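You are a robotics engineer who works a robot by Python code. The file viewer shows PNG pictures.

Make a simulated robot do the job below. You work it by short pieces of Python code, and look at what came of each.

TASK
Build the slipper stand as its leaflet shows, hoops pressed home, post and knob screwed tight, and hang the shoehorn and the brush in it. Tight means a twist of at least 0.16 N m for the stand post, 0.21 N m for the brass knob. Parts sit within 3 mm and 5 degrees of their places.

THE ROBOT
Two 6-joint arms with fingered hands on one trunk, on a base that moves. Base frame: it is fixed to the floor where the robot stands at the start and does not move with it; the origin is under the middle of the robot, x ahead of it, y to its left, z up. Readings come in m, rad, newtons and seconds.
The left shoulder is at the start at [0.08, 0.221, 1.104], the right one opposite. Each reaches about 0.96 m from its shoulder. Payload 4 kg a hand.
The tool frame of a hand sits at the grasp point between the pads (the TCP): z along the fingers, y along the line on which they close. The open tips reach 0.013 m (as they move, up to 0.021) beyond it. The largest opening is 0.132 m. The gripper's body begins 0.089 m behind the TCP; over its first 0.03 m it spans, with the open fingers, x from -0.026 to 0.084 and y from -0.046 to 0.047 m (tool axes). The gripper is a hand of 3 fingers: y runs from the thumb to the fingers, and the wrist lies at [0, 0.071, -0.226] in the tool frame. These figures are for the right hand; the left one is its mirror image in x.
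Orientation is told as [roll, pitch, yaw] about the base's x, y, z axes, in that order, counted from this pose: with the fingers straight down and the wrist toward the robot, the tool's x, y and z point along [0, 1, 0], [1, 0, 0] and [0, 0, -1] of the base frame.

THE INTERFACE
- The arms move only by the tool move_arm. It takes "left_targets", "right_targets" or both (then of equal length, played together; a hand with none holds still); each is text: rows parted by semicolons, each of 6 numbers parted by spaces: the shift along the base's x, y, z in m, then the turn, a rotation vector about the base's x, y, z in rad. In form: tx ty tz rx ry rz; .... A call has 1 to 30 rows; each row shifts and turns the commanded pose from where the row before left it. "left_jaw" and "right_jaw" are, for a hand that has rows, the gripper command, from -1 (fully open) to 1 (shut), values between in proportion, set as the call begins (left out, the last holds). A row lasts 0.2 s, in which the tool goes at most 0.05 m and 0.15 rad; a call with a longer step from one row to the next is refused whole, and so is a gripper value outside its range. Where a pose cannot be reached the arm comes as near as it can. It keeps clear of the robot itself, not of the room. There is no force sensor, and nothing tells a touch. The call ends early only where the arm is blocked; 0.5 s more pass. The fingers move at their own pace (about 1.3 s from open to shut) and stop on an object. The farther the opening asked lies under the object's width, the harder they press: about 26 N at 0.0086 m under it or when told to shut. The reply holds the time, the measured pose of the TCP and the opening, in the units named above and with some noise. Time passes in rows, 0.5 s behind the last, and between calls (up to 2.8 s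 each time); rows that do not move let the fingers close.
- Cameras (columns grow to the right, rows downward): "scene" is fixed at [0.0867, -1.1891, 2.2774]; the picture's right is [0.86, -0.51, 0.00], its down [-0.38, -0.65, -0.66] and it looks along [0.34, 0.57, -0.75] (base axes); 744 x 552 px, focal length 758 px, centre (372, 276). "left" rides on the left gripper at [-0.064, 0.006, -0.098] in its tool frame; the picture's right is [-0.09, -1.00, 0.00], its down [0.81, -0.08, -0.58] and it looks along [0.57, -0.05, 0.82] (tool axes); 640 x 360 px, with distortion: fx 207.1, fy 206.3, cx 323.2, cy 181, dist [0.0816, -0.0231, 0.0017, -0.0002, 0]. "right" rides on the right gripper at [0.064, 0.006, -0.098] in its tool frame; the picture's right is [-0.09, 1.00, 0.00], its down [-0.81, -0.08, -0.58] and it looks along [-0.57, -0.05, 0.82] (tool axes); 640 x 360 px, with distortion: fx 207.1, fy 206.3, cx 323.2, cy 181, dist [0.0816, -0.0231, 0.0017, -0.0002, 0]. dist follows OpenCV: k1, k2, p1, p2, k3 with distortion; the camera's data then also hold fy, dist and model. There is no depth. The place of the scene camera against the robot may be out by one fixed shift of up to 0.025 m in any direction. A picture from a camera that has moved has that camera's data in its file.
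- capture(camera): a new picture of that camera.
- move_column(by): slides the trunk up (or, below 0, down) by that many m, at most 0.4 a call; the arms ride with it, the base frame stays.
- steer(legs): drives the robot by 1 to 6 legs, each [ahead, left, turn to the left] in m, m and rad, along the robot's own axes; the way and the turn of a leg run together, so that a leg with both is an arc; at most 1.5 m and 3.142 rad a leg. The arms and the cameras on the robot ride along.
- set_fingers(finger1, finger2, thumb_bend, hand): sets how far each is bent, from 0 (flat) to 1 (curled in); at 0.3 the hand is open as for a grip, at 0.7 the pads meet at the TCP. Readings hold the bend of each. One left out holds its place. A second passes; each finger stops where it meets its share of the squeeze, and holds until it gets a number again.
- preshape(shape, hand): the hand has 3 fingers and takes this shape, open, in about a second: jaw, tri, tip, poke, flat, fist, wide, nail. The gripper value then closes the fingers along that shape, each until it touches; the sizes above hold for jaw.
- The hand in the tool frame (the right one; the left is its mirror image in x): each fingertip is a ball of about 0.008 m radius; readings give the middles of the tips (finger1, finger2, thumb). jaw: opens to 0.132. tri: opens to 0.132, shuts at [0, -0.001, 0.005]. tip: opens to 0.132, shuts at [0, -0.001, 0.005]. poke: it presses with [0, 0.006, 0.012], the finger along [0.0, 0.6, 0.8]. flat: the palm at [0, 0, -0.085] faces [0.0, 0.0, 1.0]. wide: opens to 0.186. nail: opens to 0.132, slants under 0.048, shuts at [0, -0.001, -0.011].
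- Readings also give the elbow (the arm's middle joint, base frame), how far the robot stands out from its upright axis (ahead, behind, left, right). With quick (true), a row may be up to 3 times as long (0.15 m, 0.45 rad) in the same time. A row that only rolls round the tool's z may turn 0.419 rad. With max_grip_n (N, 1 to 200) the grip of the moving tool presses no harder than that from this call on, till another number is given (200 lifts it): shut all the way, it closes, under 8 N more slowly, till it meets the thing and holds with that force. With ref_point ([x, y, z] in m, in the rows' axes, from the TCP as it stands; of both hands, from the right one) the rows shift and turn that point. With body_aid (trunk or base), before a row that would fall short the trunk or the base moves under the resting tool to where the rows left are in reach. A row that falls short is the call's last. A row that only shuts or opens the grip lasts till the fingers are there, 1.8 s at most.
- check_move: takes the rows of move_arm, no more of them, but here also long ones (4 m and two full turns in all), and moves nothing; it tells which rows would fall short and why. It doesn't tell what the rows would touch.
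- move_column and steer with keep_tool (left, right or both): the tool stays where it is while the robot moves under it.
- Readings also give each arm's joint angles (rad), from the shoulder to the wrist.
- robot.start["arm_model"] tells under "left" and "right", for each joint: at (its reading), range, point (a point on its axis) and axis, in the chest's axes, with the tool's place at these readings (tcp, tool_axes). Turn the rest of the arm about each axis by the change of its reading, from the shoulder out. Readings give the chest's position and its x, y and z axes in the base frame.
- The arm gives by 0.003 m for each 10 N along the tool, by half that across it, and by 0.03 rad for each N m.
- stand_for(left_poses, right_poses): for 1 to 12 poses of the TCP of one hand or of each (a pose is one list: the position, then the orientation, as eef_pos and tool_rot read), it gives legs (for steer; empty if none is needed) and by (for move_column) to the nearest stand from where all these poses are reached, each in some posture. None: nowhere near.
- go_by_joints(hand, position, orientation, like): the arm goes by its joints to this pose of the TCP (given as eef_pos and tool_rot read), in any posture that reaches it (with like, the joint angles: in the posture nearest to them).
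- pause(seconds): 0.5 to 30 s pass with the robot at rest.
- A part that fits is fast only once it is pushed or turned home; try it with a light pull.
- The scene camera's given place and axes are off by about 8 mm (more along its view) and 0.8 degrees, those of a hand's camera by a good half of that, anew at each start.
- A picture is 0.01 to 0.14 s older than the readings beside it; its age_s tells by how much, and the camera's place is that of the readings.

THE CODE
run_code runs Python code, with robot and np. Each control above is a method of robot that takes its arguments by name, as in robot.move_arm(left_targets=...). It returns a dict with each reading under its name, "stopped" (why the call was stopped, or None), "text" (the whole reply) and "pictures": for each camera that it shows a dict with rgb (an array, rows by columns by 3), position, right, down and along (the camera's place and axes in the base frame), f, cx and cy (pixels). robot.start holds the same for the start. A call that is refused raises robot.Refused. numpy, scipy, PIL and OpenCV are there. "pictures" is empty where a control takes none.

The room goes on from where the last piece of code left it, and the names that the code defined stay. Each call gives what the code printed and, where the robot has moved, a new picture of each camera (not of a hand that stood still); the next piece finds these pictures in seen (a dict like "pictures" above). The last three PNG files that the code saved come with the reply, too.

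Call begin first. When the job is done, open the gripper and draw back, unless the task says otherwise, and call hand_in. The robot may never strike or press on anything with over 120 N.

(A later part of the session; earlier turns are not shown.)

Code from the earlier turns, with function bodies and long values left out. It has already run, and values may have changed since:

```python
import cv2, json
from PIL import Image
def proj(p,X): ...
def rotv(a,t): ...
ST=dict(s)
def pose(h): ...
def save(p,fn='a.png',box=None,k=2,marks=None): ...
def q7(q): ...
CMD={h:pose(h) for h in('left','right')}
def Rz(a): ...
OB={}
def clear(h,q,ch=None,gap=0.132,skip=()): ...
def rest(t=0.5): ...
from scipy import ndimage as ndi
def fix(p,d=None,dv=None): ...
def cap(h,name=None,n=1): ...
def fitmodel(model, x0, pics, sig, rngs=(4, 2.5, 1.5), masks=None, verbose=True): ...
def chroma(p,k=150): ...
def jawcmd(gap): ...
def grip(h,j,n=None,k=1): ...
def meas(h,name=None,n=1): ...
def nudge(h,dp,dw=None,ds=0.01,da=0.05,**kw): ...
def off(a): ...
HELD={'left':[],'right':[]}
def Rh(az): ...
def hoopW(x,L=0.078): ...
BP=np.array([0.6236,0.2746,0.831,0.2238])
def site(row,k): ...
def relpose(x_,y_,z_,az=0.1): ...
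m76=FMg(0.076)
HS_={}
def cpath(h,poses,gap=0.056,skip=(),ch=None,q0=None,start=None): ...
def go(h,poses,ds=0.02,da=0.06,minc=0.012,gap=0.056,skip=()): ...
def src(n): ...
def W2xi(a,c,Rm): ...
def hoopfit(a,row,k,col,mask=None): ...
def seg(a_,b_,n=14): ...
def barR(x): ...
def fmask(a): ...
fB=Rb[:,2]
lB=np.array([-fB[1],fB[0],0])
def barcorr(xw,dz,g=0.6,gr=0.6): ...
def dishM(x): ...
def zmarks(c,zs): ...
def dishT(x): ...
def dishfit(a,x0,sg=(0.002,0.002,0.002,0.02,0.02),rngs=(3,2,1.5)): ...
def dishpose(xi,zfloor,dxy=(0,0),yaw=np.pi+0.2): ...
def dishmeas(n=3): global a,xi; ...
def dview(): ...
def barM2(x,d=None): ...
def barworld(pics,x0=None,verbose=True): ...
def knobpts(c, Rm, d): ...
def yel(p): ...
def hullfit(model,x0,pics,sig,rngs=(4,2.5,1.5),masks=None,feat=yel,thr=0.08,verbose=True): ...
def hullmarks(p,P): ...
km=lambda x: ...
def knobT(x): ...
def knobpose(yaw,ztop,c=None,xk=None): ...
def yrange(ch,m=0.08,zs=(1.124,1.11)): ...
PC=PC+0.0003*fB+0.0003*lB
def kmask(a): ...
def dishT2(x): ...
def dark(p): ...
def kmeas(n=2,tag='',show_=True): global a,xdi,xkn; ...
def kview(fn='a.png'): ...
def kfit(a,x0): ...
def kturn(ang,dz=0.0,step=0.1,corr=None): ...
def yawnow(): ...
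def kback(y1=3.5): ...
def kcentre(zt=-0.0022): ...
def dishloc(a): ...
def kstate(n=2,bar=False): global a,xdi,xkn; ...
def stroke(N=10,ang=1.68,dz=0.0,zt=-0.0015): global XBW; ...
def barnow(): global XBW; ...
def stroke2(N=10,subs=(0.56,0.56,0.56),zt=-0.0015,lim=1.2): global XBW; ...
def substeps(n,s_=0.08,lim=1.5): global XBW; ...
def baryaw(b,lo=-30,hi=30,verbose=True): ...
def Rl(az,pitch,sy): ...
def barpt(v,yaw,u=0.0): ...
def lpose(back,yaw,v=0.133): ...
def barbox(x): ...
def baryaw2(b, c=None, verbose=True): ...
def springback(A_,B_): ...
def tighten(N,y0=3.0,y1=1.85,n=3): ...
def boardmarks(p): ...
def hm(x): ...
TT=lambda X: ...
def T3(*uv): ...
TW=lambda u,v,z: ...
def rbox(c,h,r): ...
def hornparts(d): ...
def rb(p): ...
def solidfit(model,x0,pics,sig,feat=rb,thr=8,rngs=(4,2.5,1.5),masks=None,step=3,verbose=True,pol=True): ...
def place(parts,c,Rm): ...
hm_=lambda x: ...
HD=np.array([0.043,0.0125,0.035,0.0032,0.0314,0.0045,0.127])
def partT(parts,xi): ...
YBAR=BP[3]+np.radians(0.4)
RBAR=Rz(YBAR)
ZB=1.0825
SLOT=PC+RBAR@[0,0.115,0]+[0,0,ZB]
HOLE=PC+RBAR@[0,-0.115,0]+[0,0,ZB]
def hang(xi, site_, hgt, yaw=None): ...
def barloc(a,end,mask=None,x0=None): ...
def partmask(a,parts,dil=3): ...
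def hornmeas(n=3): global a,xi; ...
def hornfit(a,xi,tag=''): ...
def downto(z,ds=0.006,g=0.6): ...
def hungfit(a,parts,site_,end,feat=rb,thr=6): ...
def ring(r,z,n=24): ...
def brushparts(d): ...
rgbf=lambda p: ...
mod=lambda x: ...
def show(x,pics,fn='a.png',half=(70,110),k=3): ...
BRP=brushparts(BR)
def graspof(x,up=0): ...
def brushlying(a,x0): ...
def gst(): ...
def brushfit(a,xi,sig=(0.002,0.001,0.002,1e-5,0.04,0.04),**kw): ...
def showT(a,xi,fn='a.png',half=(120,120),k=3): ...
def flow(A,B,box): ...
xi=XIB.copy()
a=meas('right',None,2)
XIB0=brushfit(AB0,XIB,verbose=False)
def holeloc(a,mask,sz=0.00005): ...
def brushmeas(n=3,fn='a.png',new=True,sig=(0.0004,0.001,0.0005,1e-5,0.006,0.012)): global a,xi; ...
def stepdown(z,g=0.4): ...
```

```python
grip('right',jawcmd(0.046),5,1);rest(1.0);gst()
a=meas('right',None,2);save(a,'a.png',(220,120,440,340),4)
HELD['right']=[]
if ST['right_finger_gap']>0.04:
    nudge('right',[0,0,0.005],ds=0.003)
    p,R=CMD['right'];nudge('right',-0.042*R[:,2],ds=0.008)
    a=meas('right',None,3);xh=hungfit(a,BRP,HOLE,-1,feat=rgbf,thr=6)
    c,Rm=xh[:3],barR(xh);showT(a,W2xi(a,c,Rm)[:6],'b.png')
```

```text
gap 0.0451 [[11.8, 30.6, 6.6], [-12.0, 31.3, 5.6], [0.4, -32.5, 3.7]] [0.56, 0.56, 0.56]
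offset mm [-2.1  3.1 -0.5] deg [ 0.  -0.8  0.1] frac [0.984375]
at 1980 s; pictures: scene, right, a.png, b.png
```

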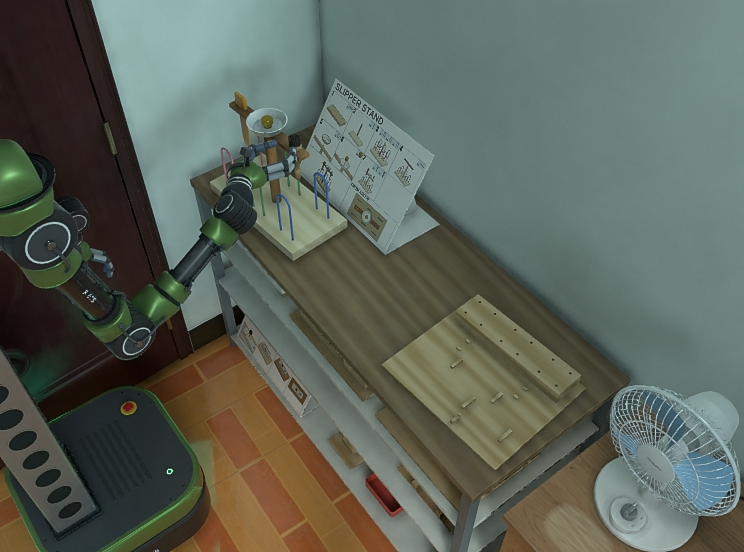

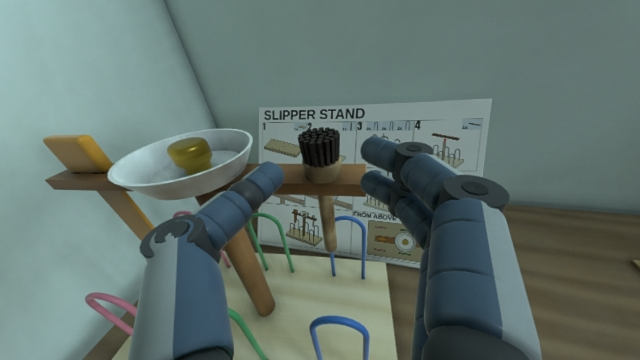

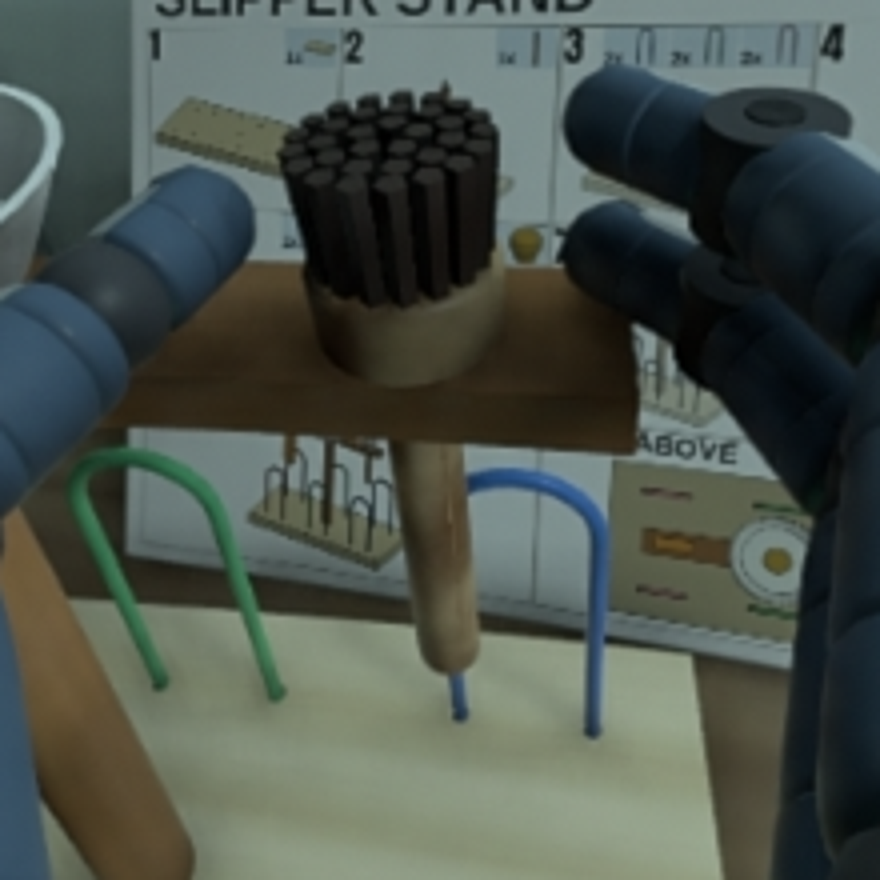

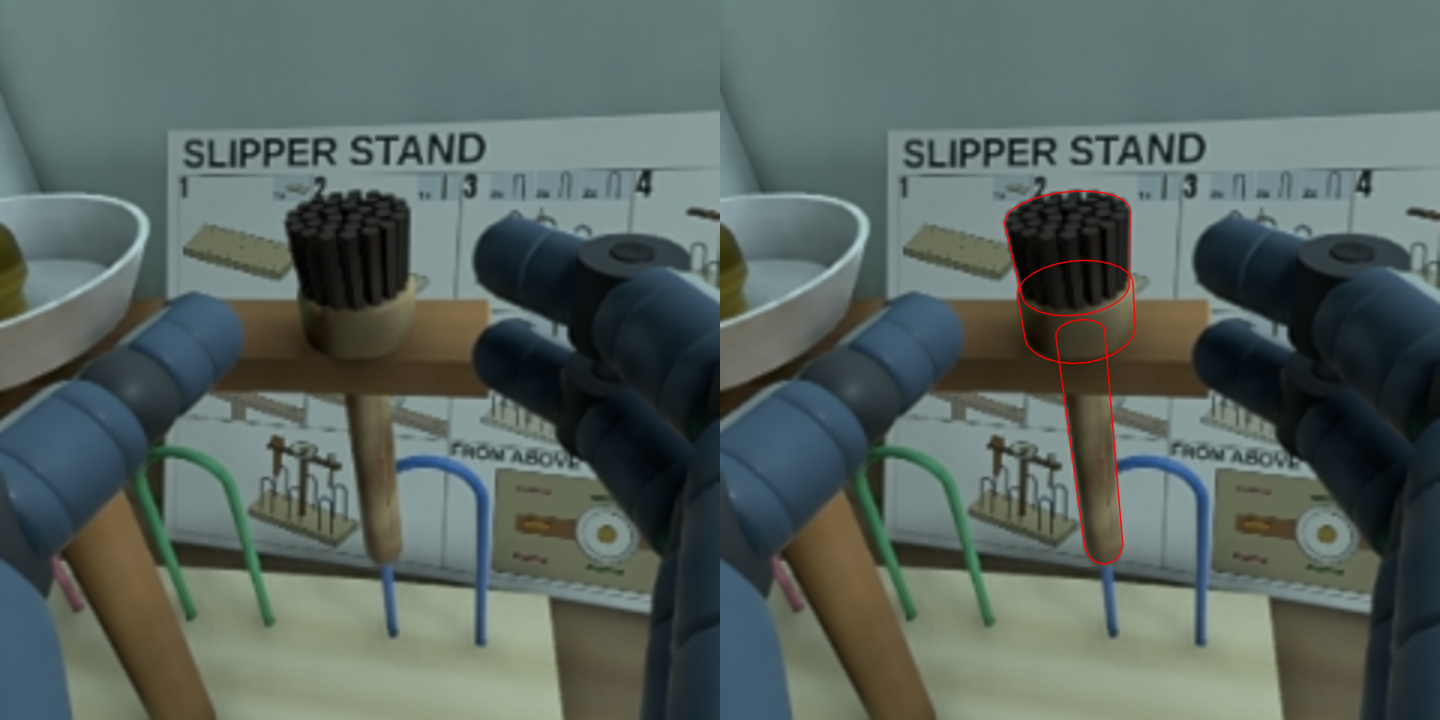

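```python
OB['brush']=(HOLE+[0,0,-0.03],RBAR,np.array([0.017,0.017,0.07]))
p,R=CMD['right']
go('right',[(p-0.012*R[:,2]+[0,0,0.03],R),(p-0.012*R[:,2]+[0,0,0.10],R)],0.015,0.05,gap=0.046,minc=0.005)
grip('right',-1,200)
FV=[]
def pitchR(az,dn): return Rz(az)@rotv([0,1,0],dn)@Rh(0)
views=[(np.r_[HOLE[:2],0]-0.03*fB+[0,0,1.20],pitchR(YBAR,0.15)),(np.r_[PC[:2],0]-0.03*fB+[0,0,1.21],pitchR(YBAR,0.2)),(np.r_[SLOT[:2],0]-0.03*fB+[0,0,1.20],pitchR(YBAR,0.15))]
for v in views:
    go('right',[v],0.02,0.06,gap=0.132,minc=0.02);FV.append(meas('right',None,3))
Image.fromarray(np.vstack([np.asarray(b['rgb']) for b in FV]).astype(np.uint8)).resize((1120,1890),Image.BICUBIC).save('a.png')
```

```text
at 1990 s; pictures: scene, right, a.png
```

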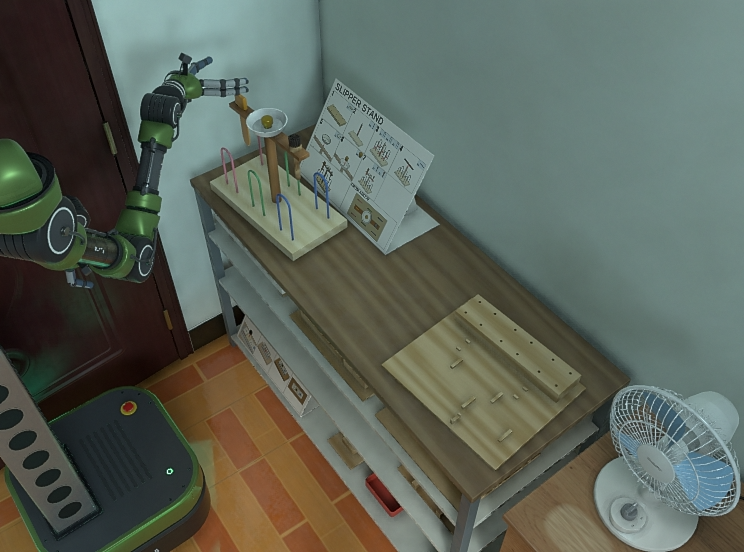

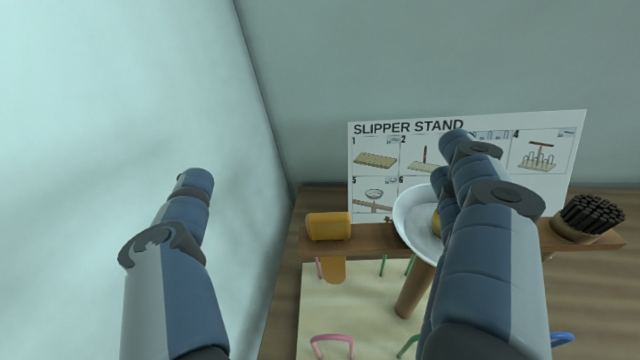

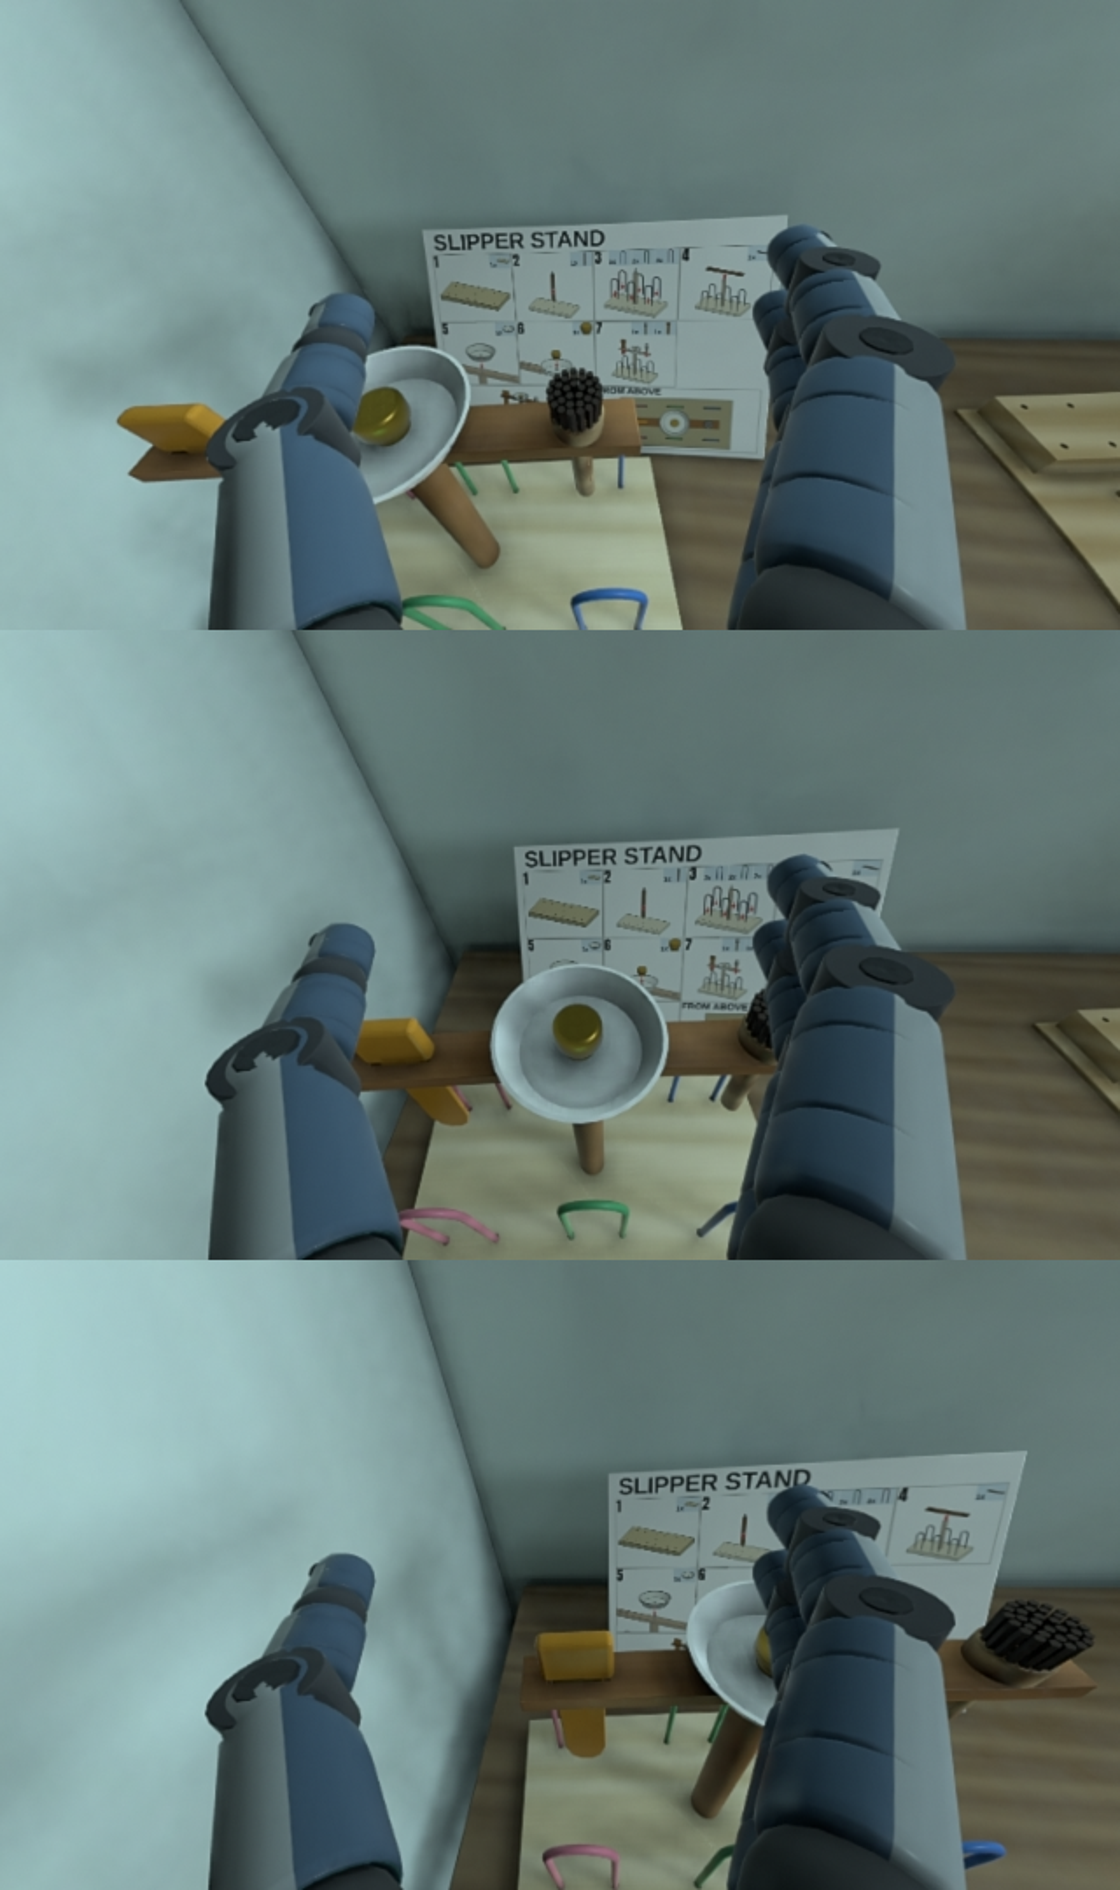

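```python
def barends(a,end,parts,site_):
    mk=fmask(a)|partmask(a,partT(parts,W2xi(a,site_,RBAR)[:6]),3)
    def mod(x):
        R=Rz(x[3]);P=lambda u,v,w=0:np.array(x[:3])+R@[u,v,w]
        return [seg(P(0.016,end*0.065),P(0.016,end*0.148),20),seg(P(-0.016,end*0.065,-x[4]),P(-0.016,end*0.148,-x[4]),20),seg(P(-0.016,end*0.065),P(-0.016,end*0.148),20),seg(P(-0.013,end*0.1503),P(0.013,end*0.1503),8)]
    x=fitmodel(mod,np.r_[PC[:2],ZB,YBAR,0.012],[fix(a)],[0.002,0.002,0.0002,0.01,0.002],rngs=(2.5,1.5),masks=[mk],verbose=False)
    return x,x[:3]+Rz(x[3])@[0,end*0.115,0]
ends={}
for b,end,parts,st0,ft in ((FV[0],-1,BRP,HOLE,rgbf),(FV[2],1,hornparts(HD),SLOT,rb)):
    xb_,st=barends(b,end,parts,st0);ends[end]=st
    bm=partmask(b,[(np.array([np.r_[xb_[:3]]+Rz(xb_[3])@[u,v,w] for u in(-0.016,-0.010) for v in(end*0.05,end*0.15) for w in(0,-0.012)])-b['tp'])@b['tR']],2)
    x=solidfit(lambda x:place(parts,x[:3],barR(x)),np.r_[st,xb_[3],0,0],[fix(b)],[0.002,0.002,0.0005,0.02,0.04,0.04],feat=ft,thr=6,rngs=(3,2,1.5),masks=[fmask(b)|bm],verbose=False)
    print(end,'bar yaw vs board',round(np.degrees(xb_[3]-BP[3]),2),'site',(RBAR.T@(st-st0)*1000).round(1),'part offset',(RBAR.T@(x[:3]-st)*1000).round(1),np.degrees([x[3]-xb_[3],x[4],x[5]]).round(1),solidfit.frac)
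d=ends[1]-ends[-1];print('yaw by ends',np.degrees(np.arctan2(-d[0],d[1])-BP[3]),np.linalg.norm(d))
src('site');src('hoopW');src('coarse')
print(m76.shape)
```

```text
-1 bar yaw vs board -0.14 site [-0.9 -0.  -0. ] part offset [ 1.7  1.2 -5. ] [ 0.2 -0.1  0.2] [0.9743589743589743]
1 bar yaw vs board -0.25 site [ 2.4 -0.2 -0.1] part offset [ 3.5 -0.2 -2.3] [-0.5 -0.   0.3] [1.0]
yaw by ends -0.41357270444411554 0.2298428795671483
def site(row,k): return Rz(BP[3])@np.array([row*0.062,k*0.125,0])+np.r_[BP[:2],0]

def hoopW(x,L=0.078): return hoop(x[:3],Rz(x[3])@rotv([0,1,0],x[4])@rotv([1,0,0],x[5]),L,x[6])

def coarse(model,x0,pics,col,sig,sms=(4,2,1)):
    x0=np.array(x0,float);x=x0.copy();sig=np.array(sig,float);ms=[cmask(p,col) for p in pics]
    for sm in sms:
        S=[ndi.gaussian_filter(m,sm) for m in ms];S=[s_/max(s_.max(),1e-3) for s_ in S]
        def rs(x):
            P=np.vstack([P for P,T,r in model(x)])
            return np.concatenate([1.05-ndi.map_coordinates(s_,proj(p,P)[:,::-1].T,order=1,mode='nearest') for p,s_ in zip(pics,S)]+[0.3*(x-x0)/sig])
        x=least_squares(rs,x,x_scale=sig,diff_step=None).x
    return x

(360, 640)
at 1990 s; pictures: none, as the robot has not moved
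```

```python
PF=[fix(b) for b in FV]
for end,parts,ft,idx in ((-1,BRP,rgbf,[0,2]),(1,hornparts(HD),rb,[0,1,2])):
    st=ends[end];mks=[]
    for i in idx:
        b=FV[i];bm=partmask(b,[(np.array([np.r_[PC[:2],ZB]+RBAR@[u,v,w] for u in(-0.016,-0.008) for v in(end*0.05,end*0.15) for w in(0,-0.012)])-b['tp'])@b['tR']],2)
        mks.append(fmask(b)|bm)
    x=solidfit(lambda x:place(parts,x[:3],barR(x)),np.r_[st,YBAR,0,0],[PF[i] for i in idx],[0.003,0.003,0.003,0.02,0.04,0.04],feat=ft,thr=6,rngs=(3,2,1.5),masks=mks,verbose=False)
    print(end,'multi-view offset',(RBAR.T@(x[:3]-st)*1000).round(1),np.degrees([x[3]-YBAR,x[4],x[5]]).round(1),solidfit.frac)
    i=0 if end<0 else 2
    x=solidfit(lambda x:place(parts,x[:3],barR(x)),np.r_[st,YBAR,0,0],[PF[i]],[0.003,0.003,0.00003,0.02,0.04,0.04],feat=ft,thr=6,rngs=(3,2,1.5),masks=[mks[idx.index(i)]],verbose=False)
    print(end,'on the bar',(RBAR.T@(x[:3]-st)*1000).round(1),np.degrees([x[3]-YBAR,x[4],x[5]]).round(1),solidfit.frac)
HV=[]
for k in (1,0,-1):
    for back,z,dn in ((0.14,1.10,0.25),):
        v=(np.r_[PC[:2],0]+k*0.125*lB-back*fB+[0,0,z],pitchR(YBAR,dn))
        print(k,cpath('right',[v],0.132))
```

```text
-1 multi-view offset [-0.4  1.  -2.3] [-0.6 -0.7  0.4] [1.0, 0.5901639344262295]
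-1 on the bar [-1.9  0.9 -0. ] [ 0.2 -1.2  0.3] [1.0]
1 multi-view offset [ 0.4 -0.   1.6] [-4.  -0.5  0.4] [0.7446808510638298, 0.9523809523809523, 0.9473684210526315]
1 on the bar [ 1.9 -0.3 -0. ] [-1.4 -0.4  0.3] [1.0]
1 {'ok': True, 'clear': (0.038, 'h1', 'dish'), 'marg': 0.47, 'dq': 0.03, 'q': array([-0.87,  0.25,  0.  ,  1.86, -0.1 , -0.74,  1.82])}
0 {'ok': True, 'clear': (0.037, 'h1', 'dish'), 'marg': 0.22, 'dq': 0.04, 'q': array([-0.62,  0.06,  0.  ,  2.11,  0.24, -0.81,  1.53])}
-1 {'ok': True, 'clear': (0.039, 'h1', 'dish'), 'marg': 0.09, 'dq': 0.04, 'q': array([-0.28, -0.05,  0.  ,  2.24,  0.64, -0.95,  1.21])}
at 1990 s; pictures: none, as the robot has not moved
```

```python
p,R=CMD['right'];go('right',[(p-0.09*fB,R)],0.02,0.06,gap=0.132,minc=0.02)
HV=[]
for k,col in ((1,'p'),(0,'g'),(-1,'b')):
    v=(np.r_[PC[:2],0]+k*0.125*lB-0.135*fB+[0,0,1.09],pitchR(YBAR,0.25))
    go('right',[v],0.02,0.06,gap=0.132,minc=0.025);b=meas('right',None,3);HV.append(b)
    for row in (-1,1):
        try: print(k,row,hoopfit(b,row,k,col,mask=fmask(b) if col!='b' else fmask(FV[2])*0+ndi.binary_dilation(fmask(FV[0])&fmask(FV[1])&fmask(FV[2]),iterations=2).astype(np.uint8)))
        except Exception as e: print(k,row,'ERR',e)
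Image.fromarray(np.vstack([np.asarray(b['rgb']) for b in HV]).astype(np.uint8)).resize((1120,1890),Image.BICUBIC).save('a.png')
```

```text
1 -1 [ 0.0007 -0.0006  0.9436 -0.0057  0.0029  0.0011]
1 1 [-0.0142 -0.0025  0.958  -0.0054 -0.1401  0.0234]
0 -1 [ 0.0002 -0.      0.9482  0.0143 -0.0064  0.0008]
0 1 [-0.0056  0.0018  0.9436  0.0138 -0.0759 -0.0164]
-1 -1 [ 0.0051  0.0016  0.9412  0.0263 -0.1027  0.0244]
-1 1 [-0.0016  0.0012  0.9464 -0.0398 -0.0003 -0.0004]
at 1999 s; pictures: scene, right, a.png
```

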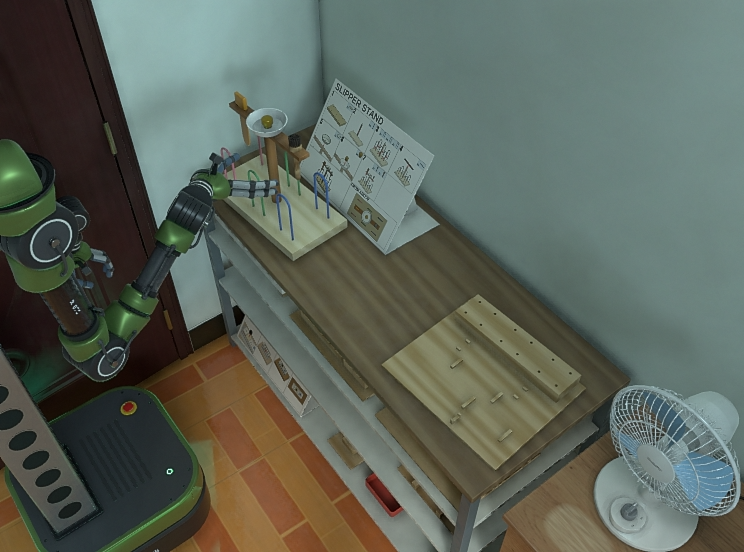

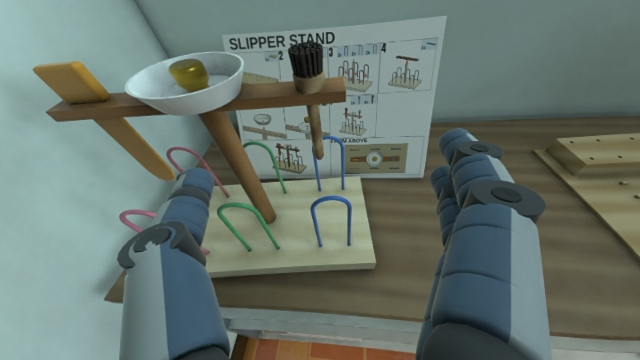

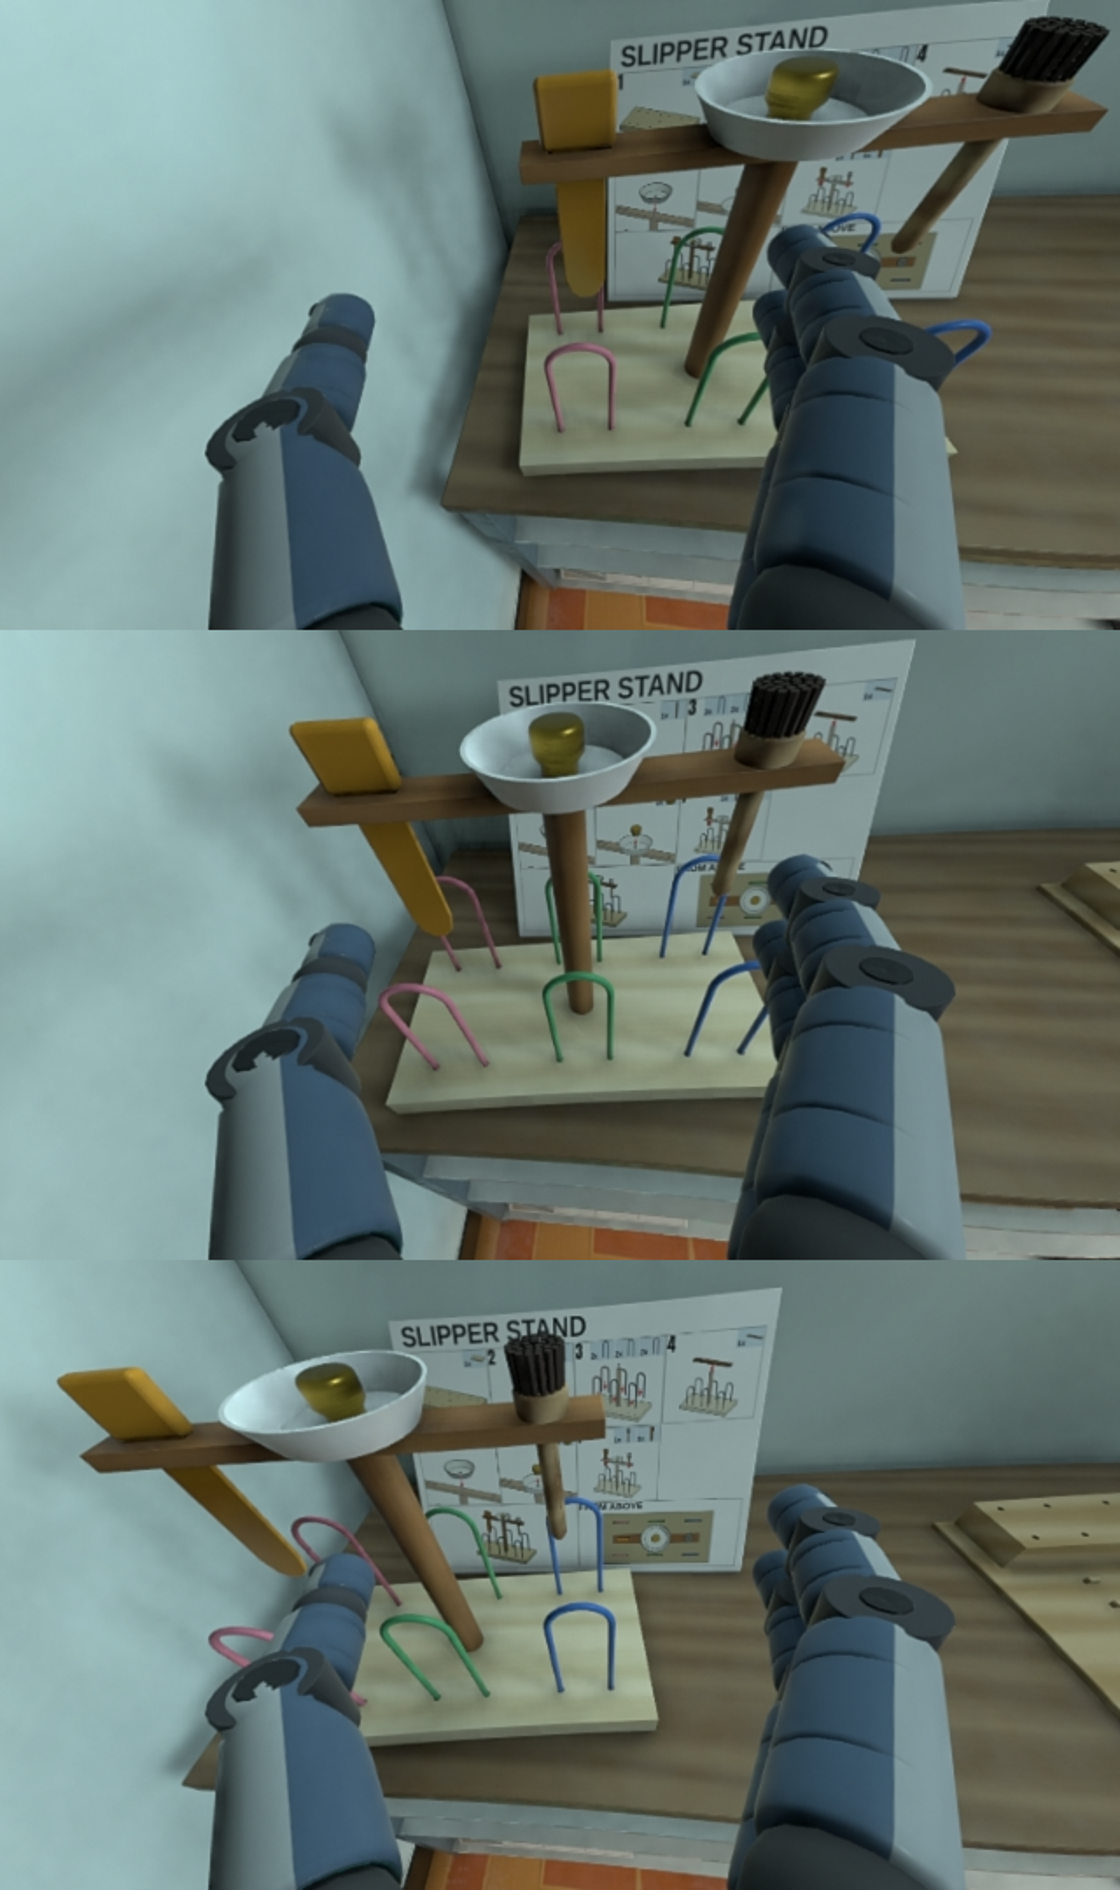

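```python
def overlay(b,xs,box,k=3):
    pf=fix(b);im=np.array(Image.fromarray(np.asarray(b['rgb']).astype(np.uint8)).crop(box).resize(((box[2]-box[0])*k,(box[3]-box[1])*k),Image.BICUBIC))
    for x in xs:
        for P,T,r in hoopW(x,0.113):
            for uv in proj(pf,P): cv2.circle(im,tuple((((uv+0.5-box[:2])*k-0.5)*16).round().astype(int).tolist()),14,(255,0,0),-1,cv2.LINE_AA,4)
    return im
nom=lambda row,k:np.r_[site(row,k)[:2],0.9445,BP[3],0,0,0.0027]
xs=[nom(r_,k) for r_ in(-1,1) for k in(1,0,-1)]
Image.fromarray(np.vstack([overlay(HV[0],xs,(280,110,580,270),4),overlay(HV[1],xs,(190,115,490,275),4),overlay(HV[2],xs,(100,120,400,280),4)])).save('a.png')
FMO=ndi.binary_dilation(fmask(FV[0])&fmask(FV[1])&fmask(FV[2]),iterations=2).astype(np.uint8)
def occl(b):
    Wp=place(BRP,ends[-1],RBAR)+place(hornparts(HD),ends[1],RBAR)+[np.vstack([ring(0.0135,0.83),ring(0.0135,1.07)])+np.r_[PC[:2],0]]
    return partmask(b,[(q-b['tp'])@b['tR'] for q in Wp],2)
for row in(-1,1):
    for k in(1,0,-1):
        mks=[FMO|(occl(b) if row>0 else 0) for b in HV]
        x=fitmodel(lambda x:hoopW(x,0.105),nom(row,k),[chroma(fix(b)) for b in HV],[0.006,0.004,0.004,0.03,0.06,0.02,0.0003],rngs=(3,2,1.5),masks=mks,verbose=False)
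        print(row,k,(Rz(BP[3]).T@(x[:3]-np.r_[site(row,k)[:2],0.9445])*1000).round(1),np.degrees([x[3]-BP[3],x[4],x[5]]).round(1))
```

```text
-1 1 [-1.  -0.7  1.2] [-0.9 -0.2  0.1]
-1 0 [-1.1  0.1  1.2] [-1.2 -0.1  0.2]
-1 -1 [-0.6  0.9  0.9] [ 1.4  0.4 -0.1]
1 1 [-3.4 -1.3  3.8] [ 0.5 -1.1  0.4]
1 0 [-1.9  0.9  1.5] [-0.4 -0.1 -0. ]
1 -1 [-1.1  1.1  0.8] [ 0.5  0.5 -0. ]
at 1999 s; pictures: a.png
```

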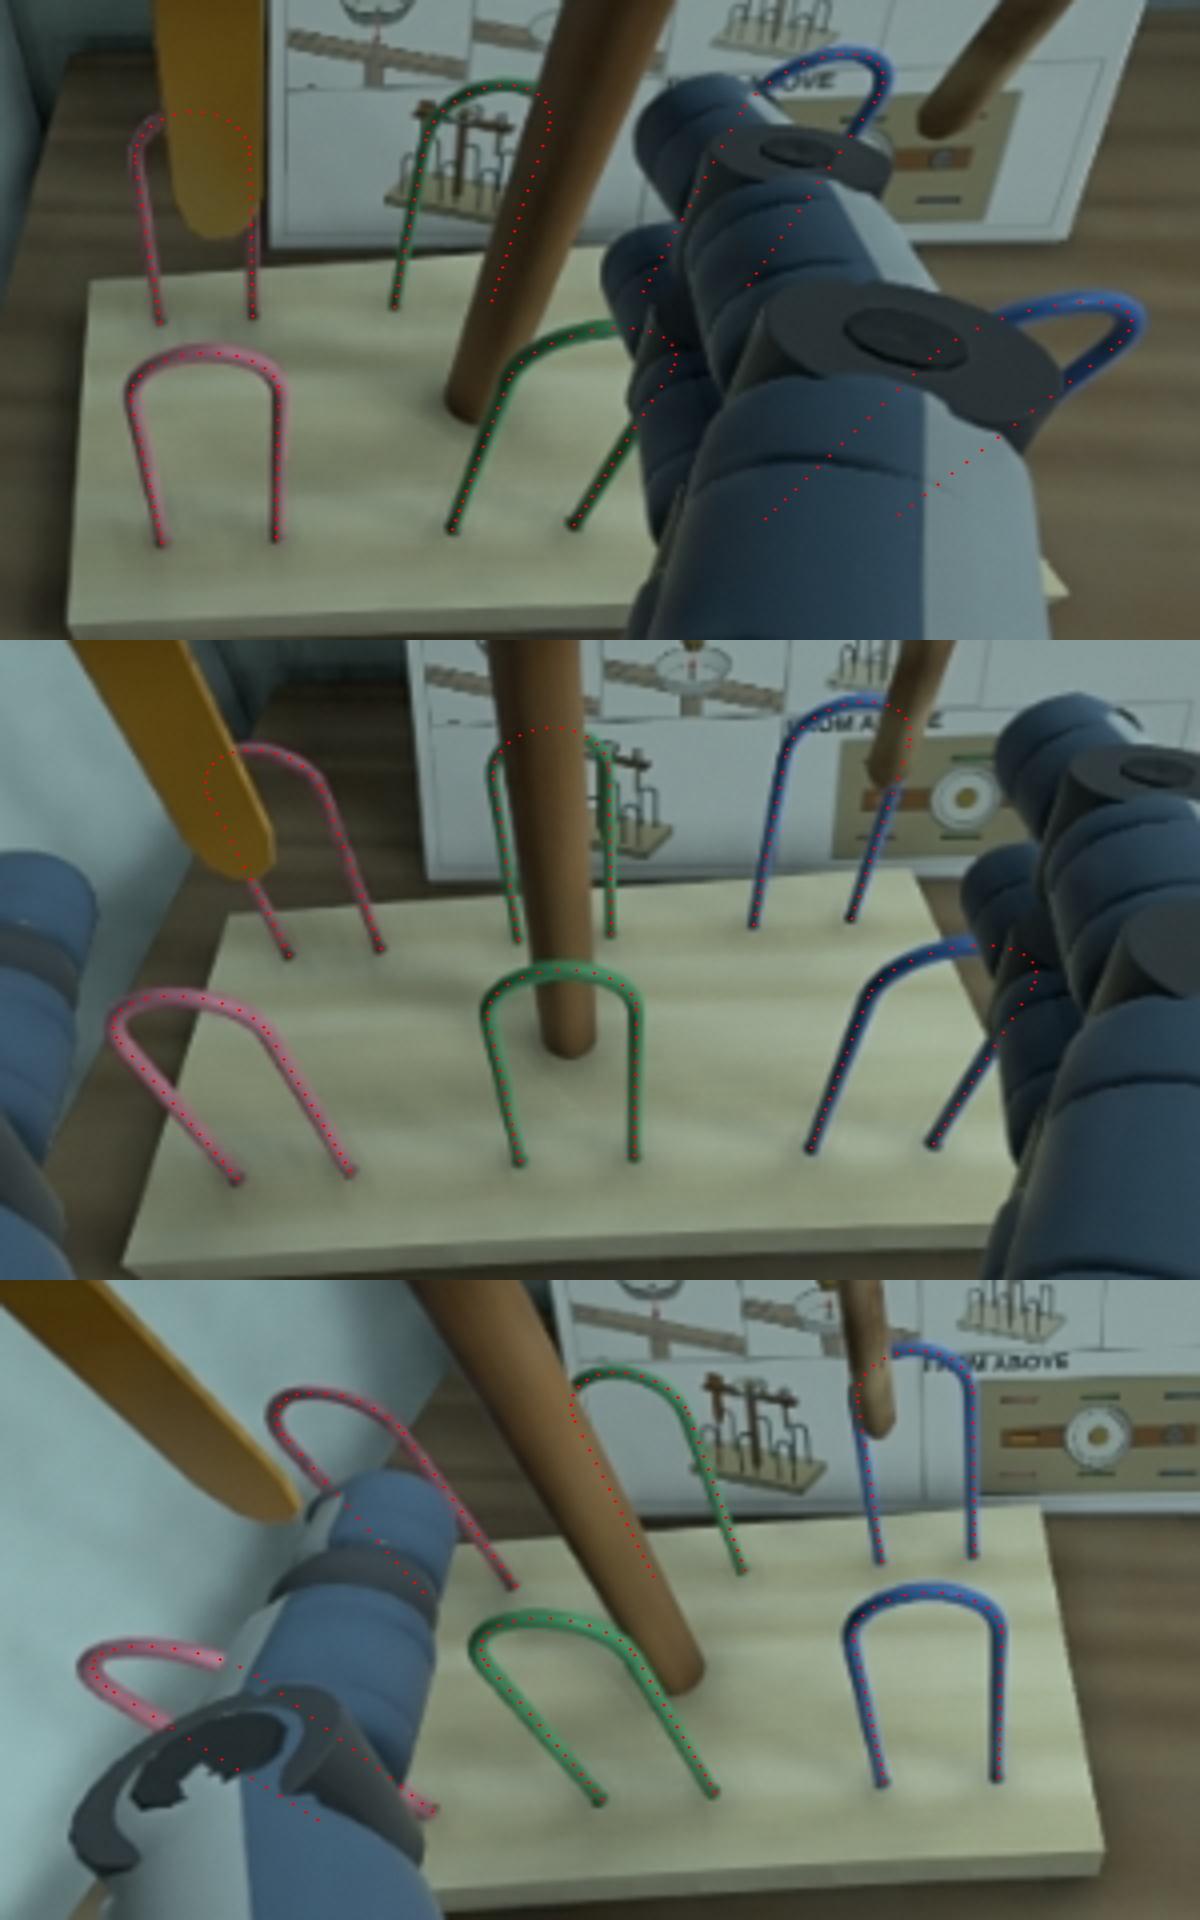

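```python
cands=[(np.r_[PC[:2],0]-0.24*lB-0.08*fB+[0,0,1.06],pitchR(YBAR+0.5,0.1)),(np.r_[PC[:2],0]-0.28*lB-0.04*fB+[0,0,0.99],pitchR(YBAR+0.75,0.0))]
print(cpath('right',cands[:1],0.132));print(cpath('right',cands,0.132))
```

```text
{'ok': True, 'clear': (0.072, 'h2', 'dish'), 'marg': 0.15, 'dq': 0.16, 'q': array([ 0.26,  0.22,  0.  ,  1.68,  1.49, -1.57,  0.4 ])}
{'ok': True, 'clear': (0.064, 'h2', 'hoop-1-1'), 'marg': 0.14, 'dq': 0.17, 'q': array([ 0.33,  0.54,  0.  ,  0.92,  1.54, -1.87, -0.11])}
at 1999 s; pictures: none, as the robot has not moved
```

```python
for v in cands:
    go('right',[v],0.015,0.05,gap=0.132,minc=0.03);HV.append(meas('right',None,3))
for row in(-1,1):
    for k in(1,0,-1):
        mks=[FMO|(occl(b) if (row>0 and i<3) else 0) for i,b in enumerate(HV)]
        x=fitmodel(lambda x:hoopW(x,0.105),nom(row,k),[chroma(fix(b)) for b in HV],[0.006,0.004,0.004,0.03,0.06,0.02,0.0003],rngs=(2,1.5),masks=mks,verbose=False)
        print(row,k,(Rz(BP[3]).T@(x[:3]-np.r_[site(row,k)[:2],0.9445])*1000).round(1),np.degrees([x[3]-BP[3],x[4],x[5]]).round(1))
Image.fromarray(np.vstack([overlay(HV[3],xs,(100,20,420,260),4),overlay(HV[4],xs,(120,0,440,240),4)])).save('a.png')
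```

```text
-1 1 [-0.6 -0.6  0.5] [-0.9 -0.1  0.1]
-1 0 [-0.6  0.2  0.6] [-0.3  0.   0. ]
-1 -1 [-0.2  0.7  0.4] [ 1.1  0.1 -0.1]
1 1 [-1.  -0.4  0.2] [-0.5  0.1  0.1]
1 0 [-0.5  0.9 -0.1] [-1.2  0.2 -0.2]
1 -1 [-0.6  0.8  0.6] [-0.   0.  -0.1]
at 2005 s; pictures: scene, right, a.png
```

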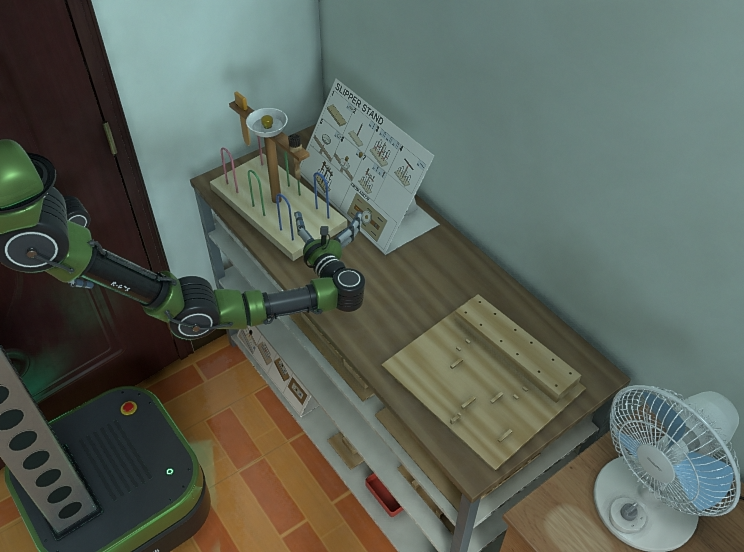

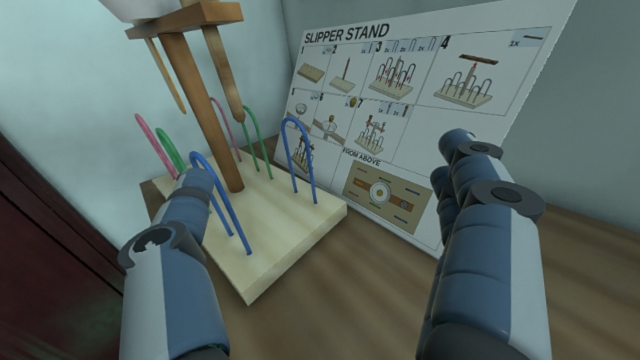

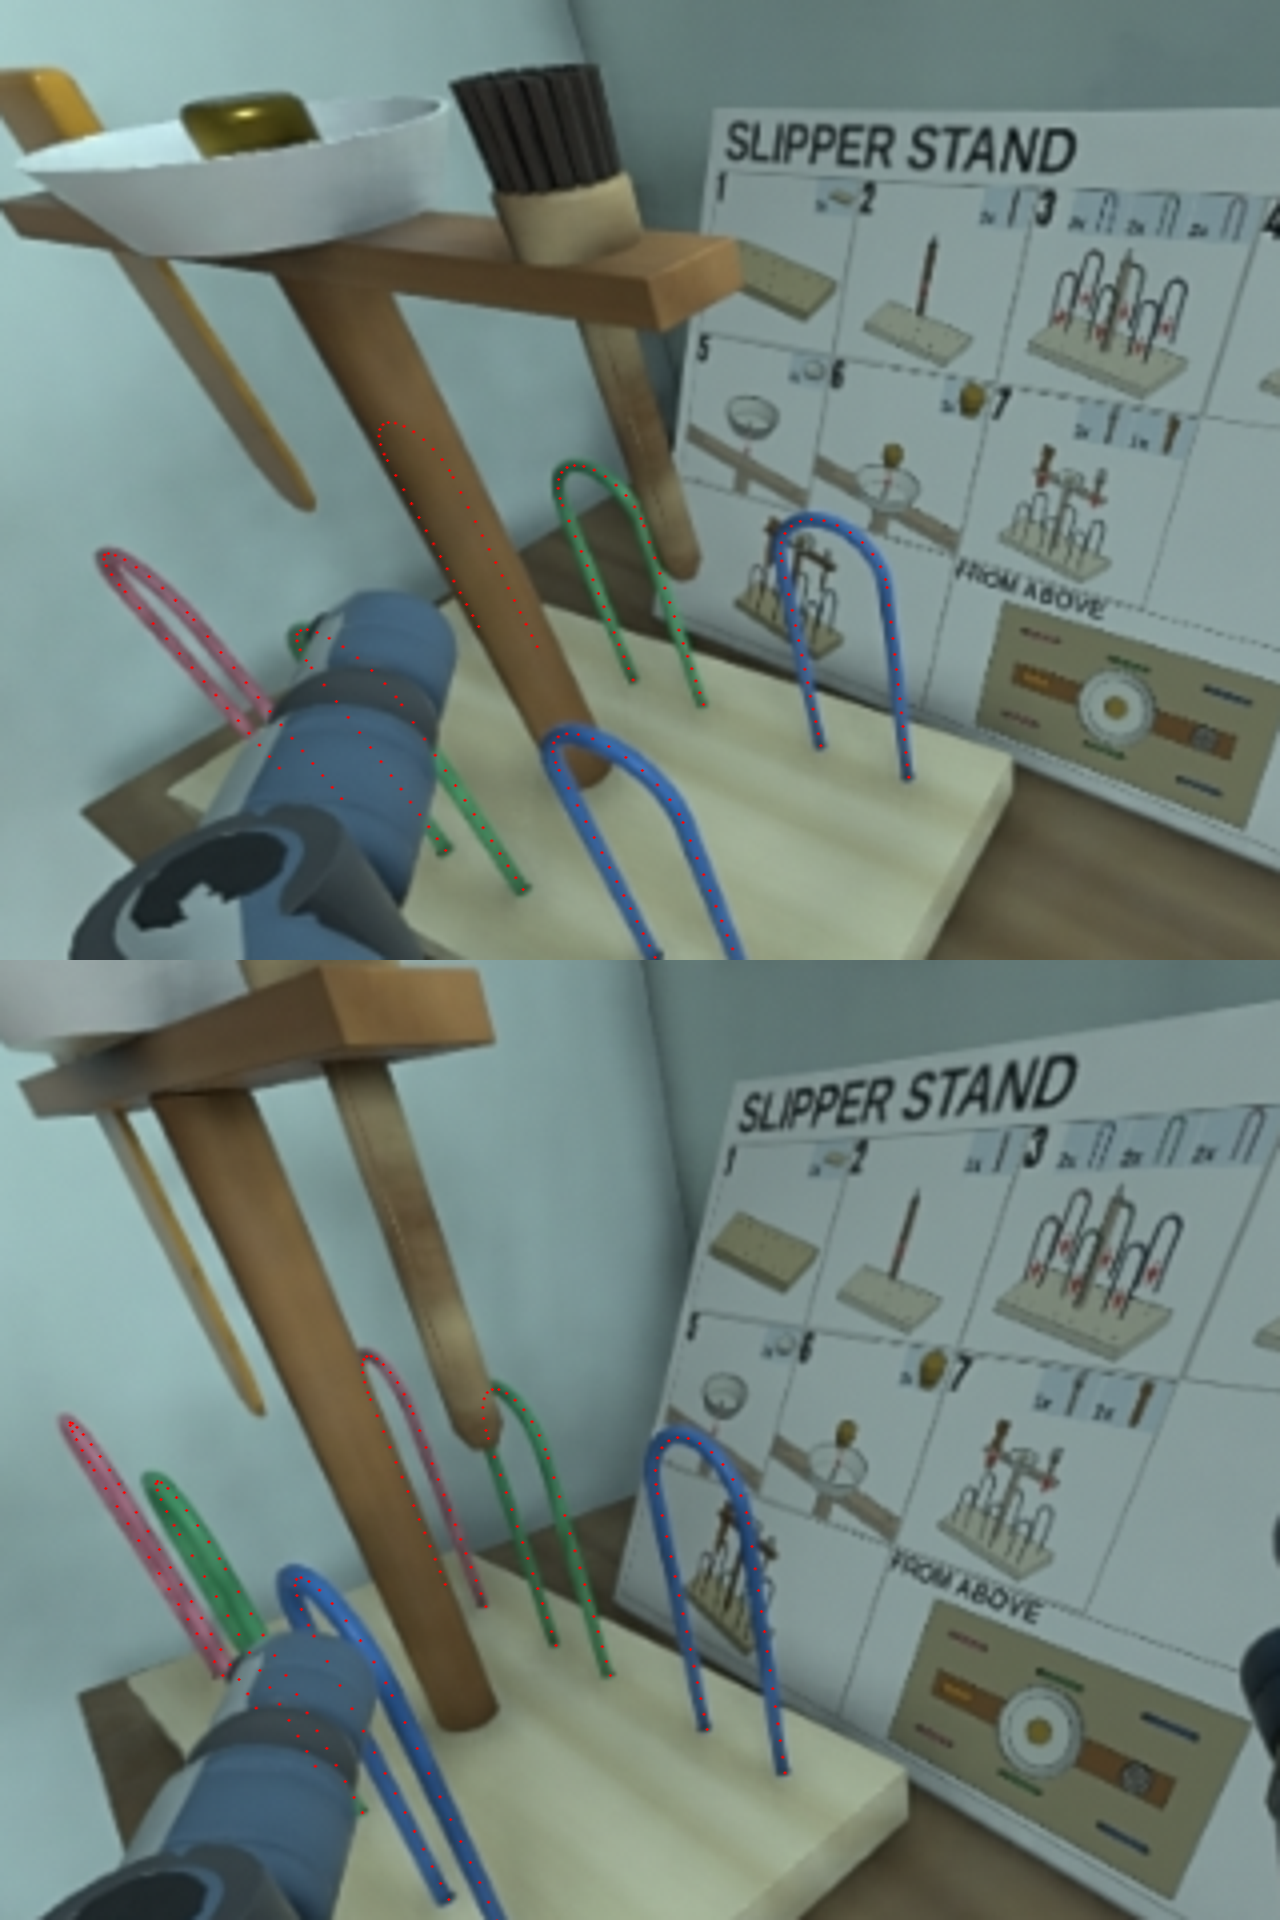

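```python
p,R=CMD['right']
pe,Re_=relpose(0.56,-0.33,1.10,0.1)
path=[(p-0.06*R[:,2]+[0,0,0.06],pitchR(YBAR+0.5,0.2)),(pe,pitchR(0.25,0.4))]
c=cpath('right',path,0.132);print(c,pe)
if c['ok'] and c['marg']>0.04 and c['clear'][0]>0.04: go('right',path,0.02,0.06,gap=0.132,minc=0.04)
print('left',pose('left')[0],ST['left_finger_gap'],clear('left',q7(ST['left_joint angles']),gap=0.132),pose('left')[1].round(2),ST['robot x, y, heading'])
```

```text
{'ok': True, 'clear': (0.075, 'h2', 'hoop-1-1'), 'marg': 0.11, 'dq': 0.13, 'q': array([ 0.61,  0.07,  0.  ,  2.22,  1.27, -1.68,  0.98])} [ 0.5217 -0.1642  1.1   ]
left [0.1084 0.3264 0.7392] 0.0394 (0.054, 'fa0.00', 'door') [[-0.12  0.94  0.32]
 [ 0.99  0.12  0.04]
 [ 0.    0.32 -0.95]] [-0.0801, 0.0814, 0.145]
at 2008 s; pictures: scene, right
```

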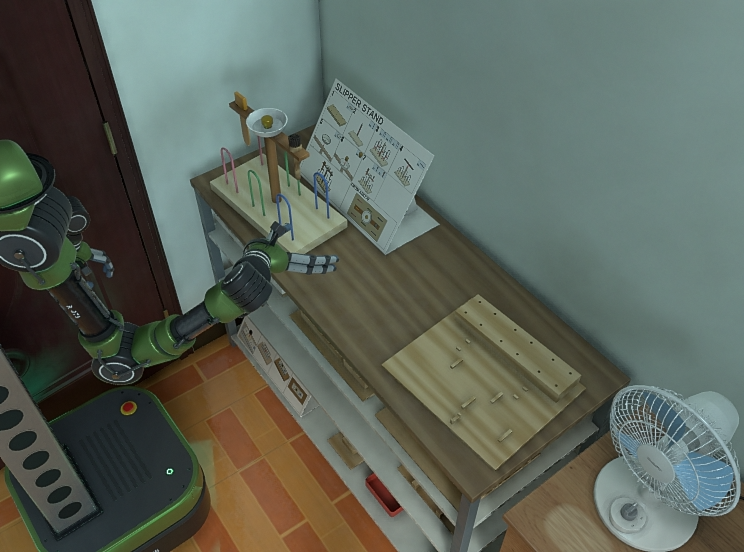

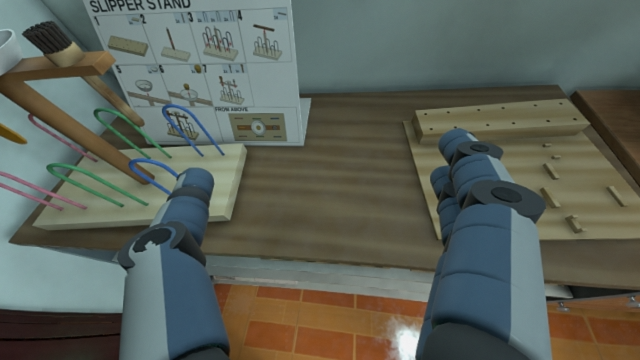

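```python
grip('left',-1,200);rest(3)
print(ST['left_finger_gap'],ST['right_finger_gap'],ST.get('stopped'))
s=cap('scene');save(s,'a.png',(170,60,450,290),4)
```

```text
0.1312 0.1303 None
at 2013 s; pictures: scene, left, a.png
```

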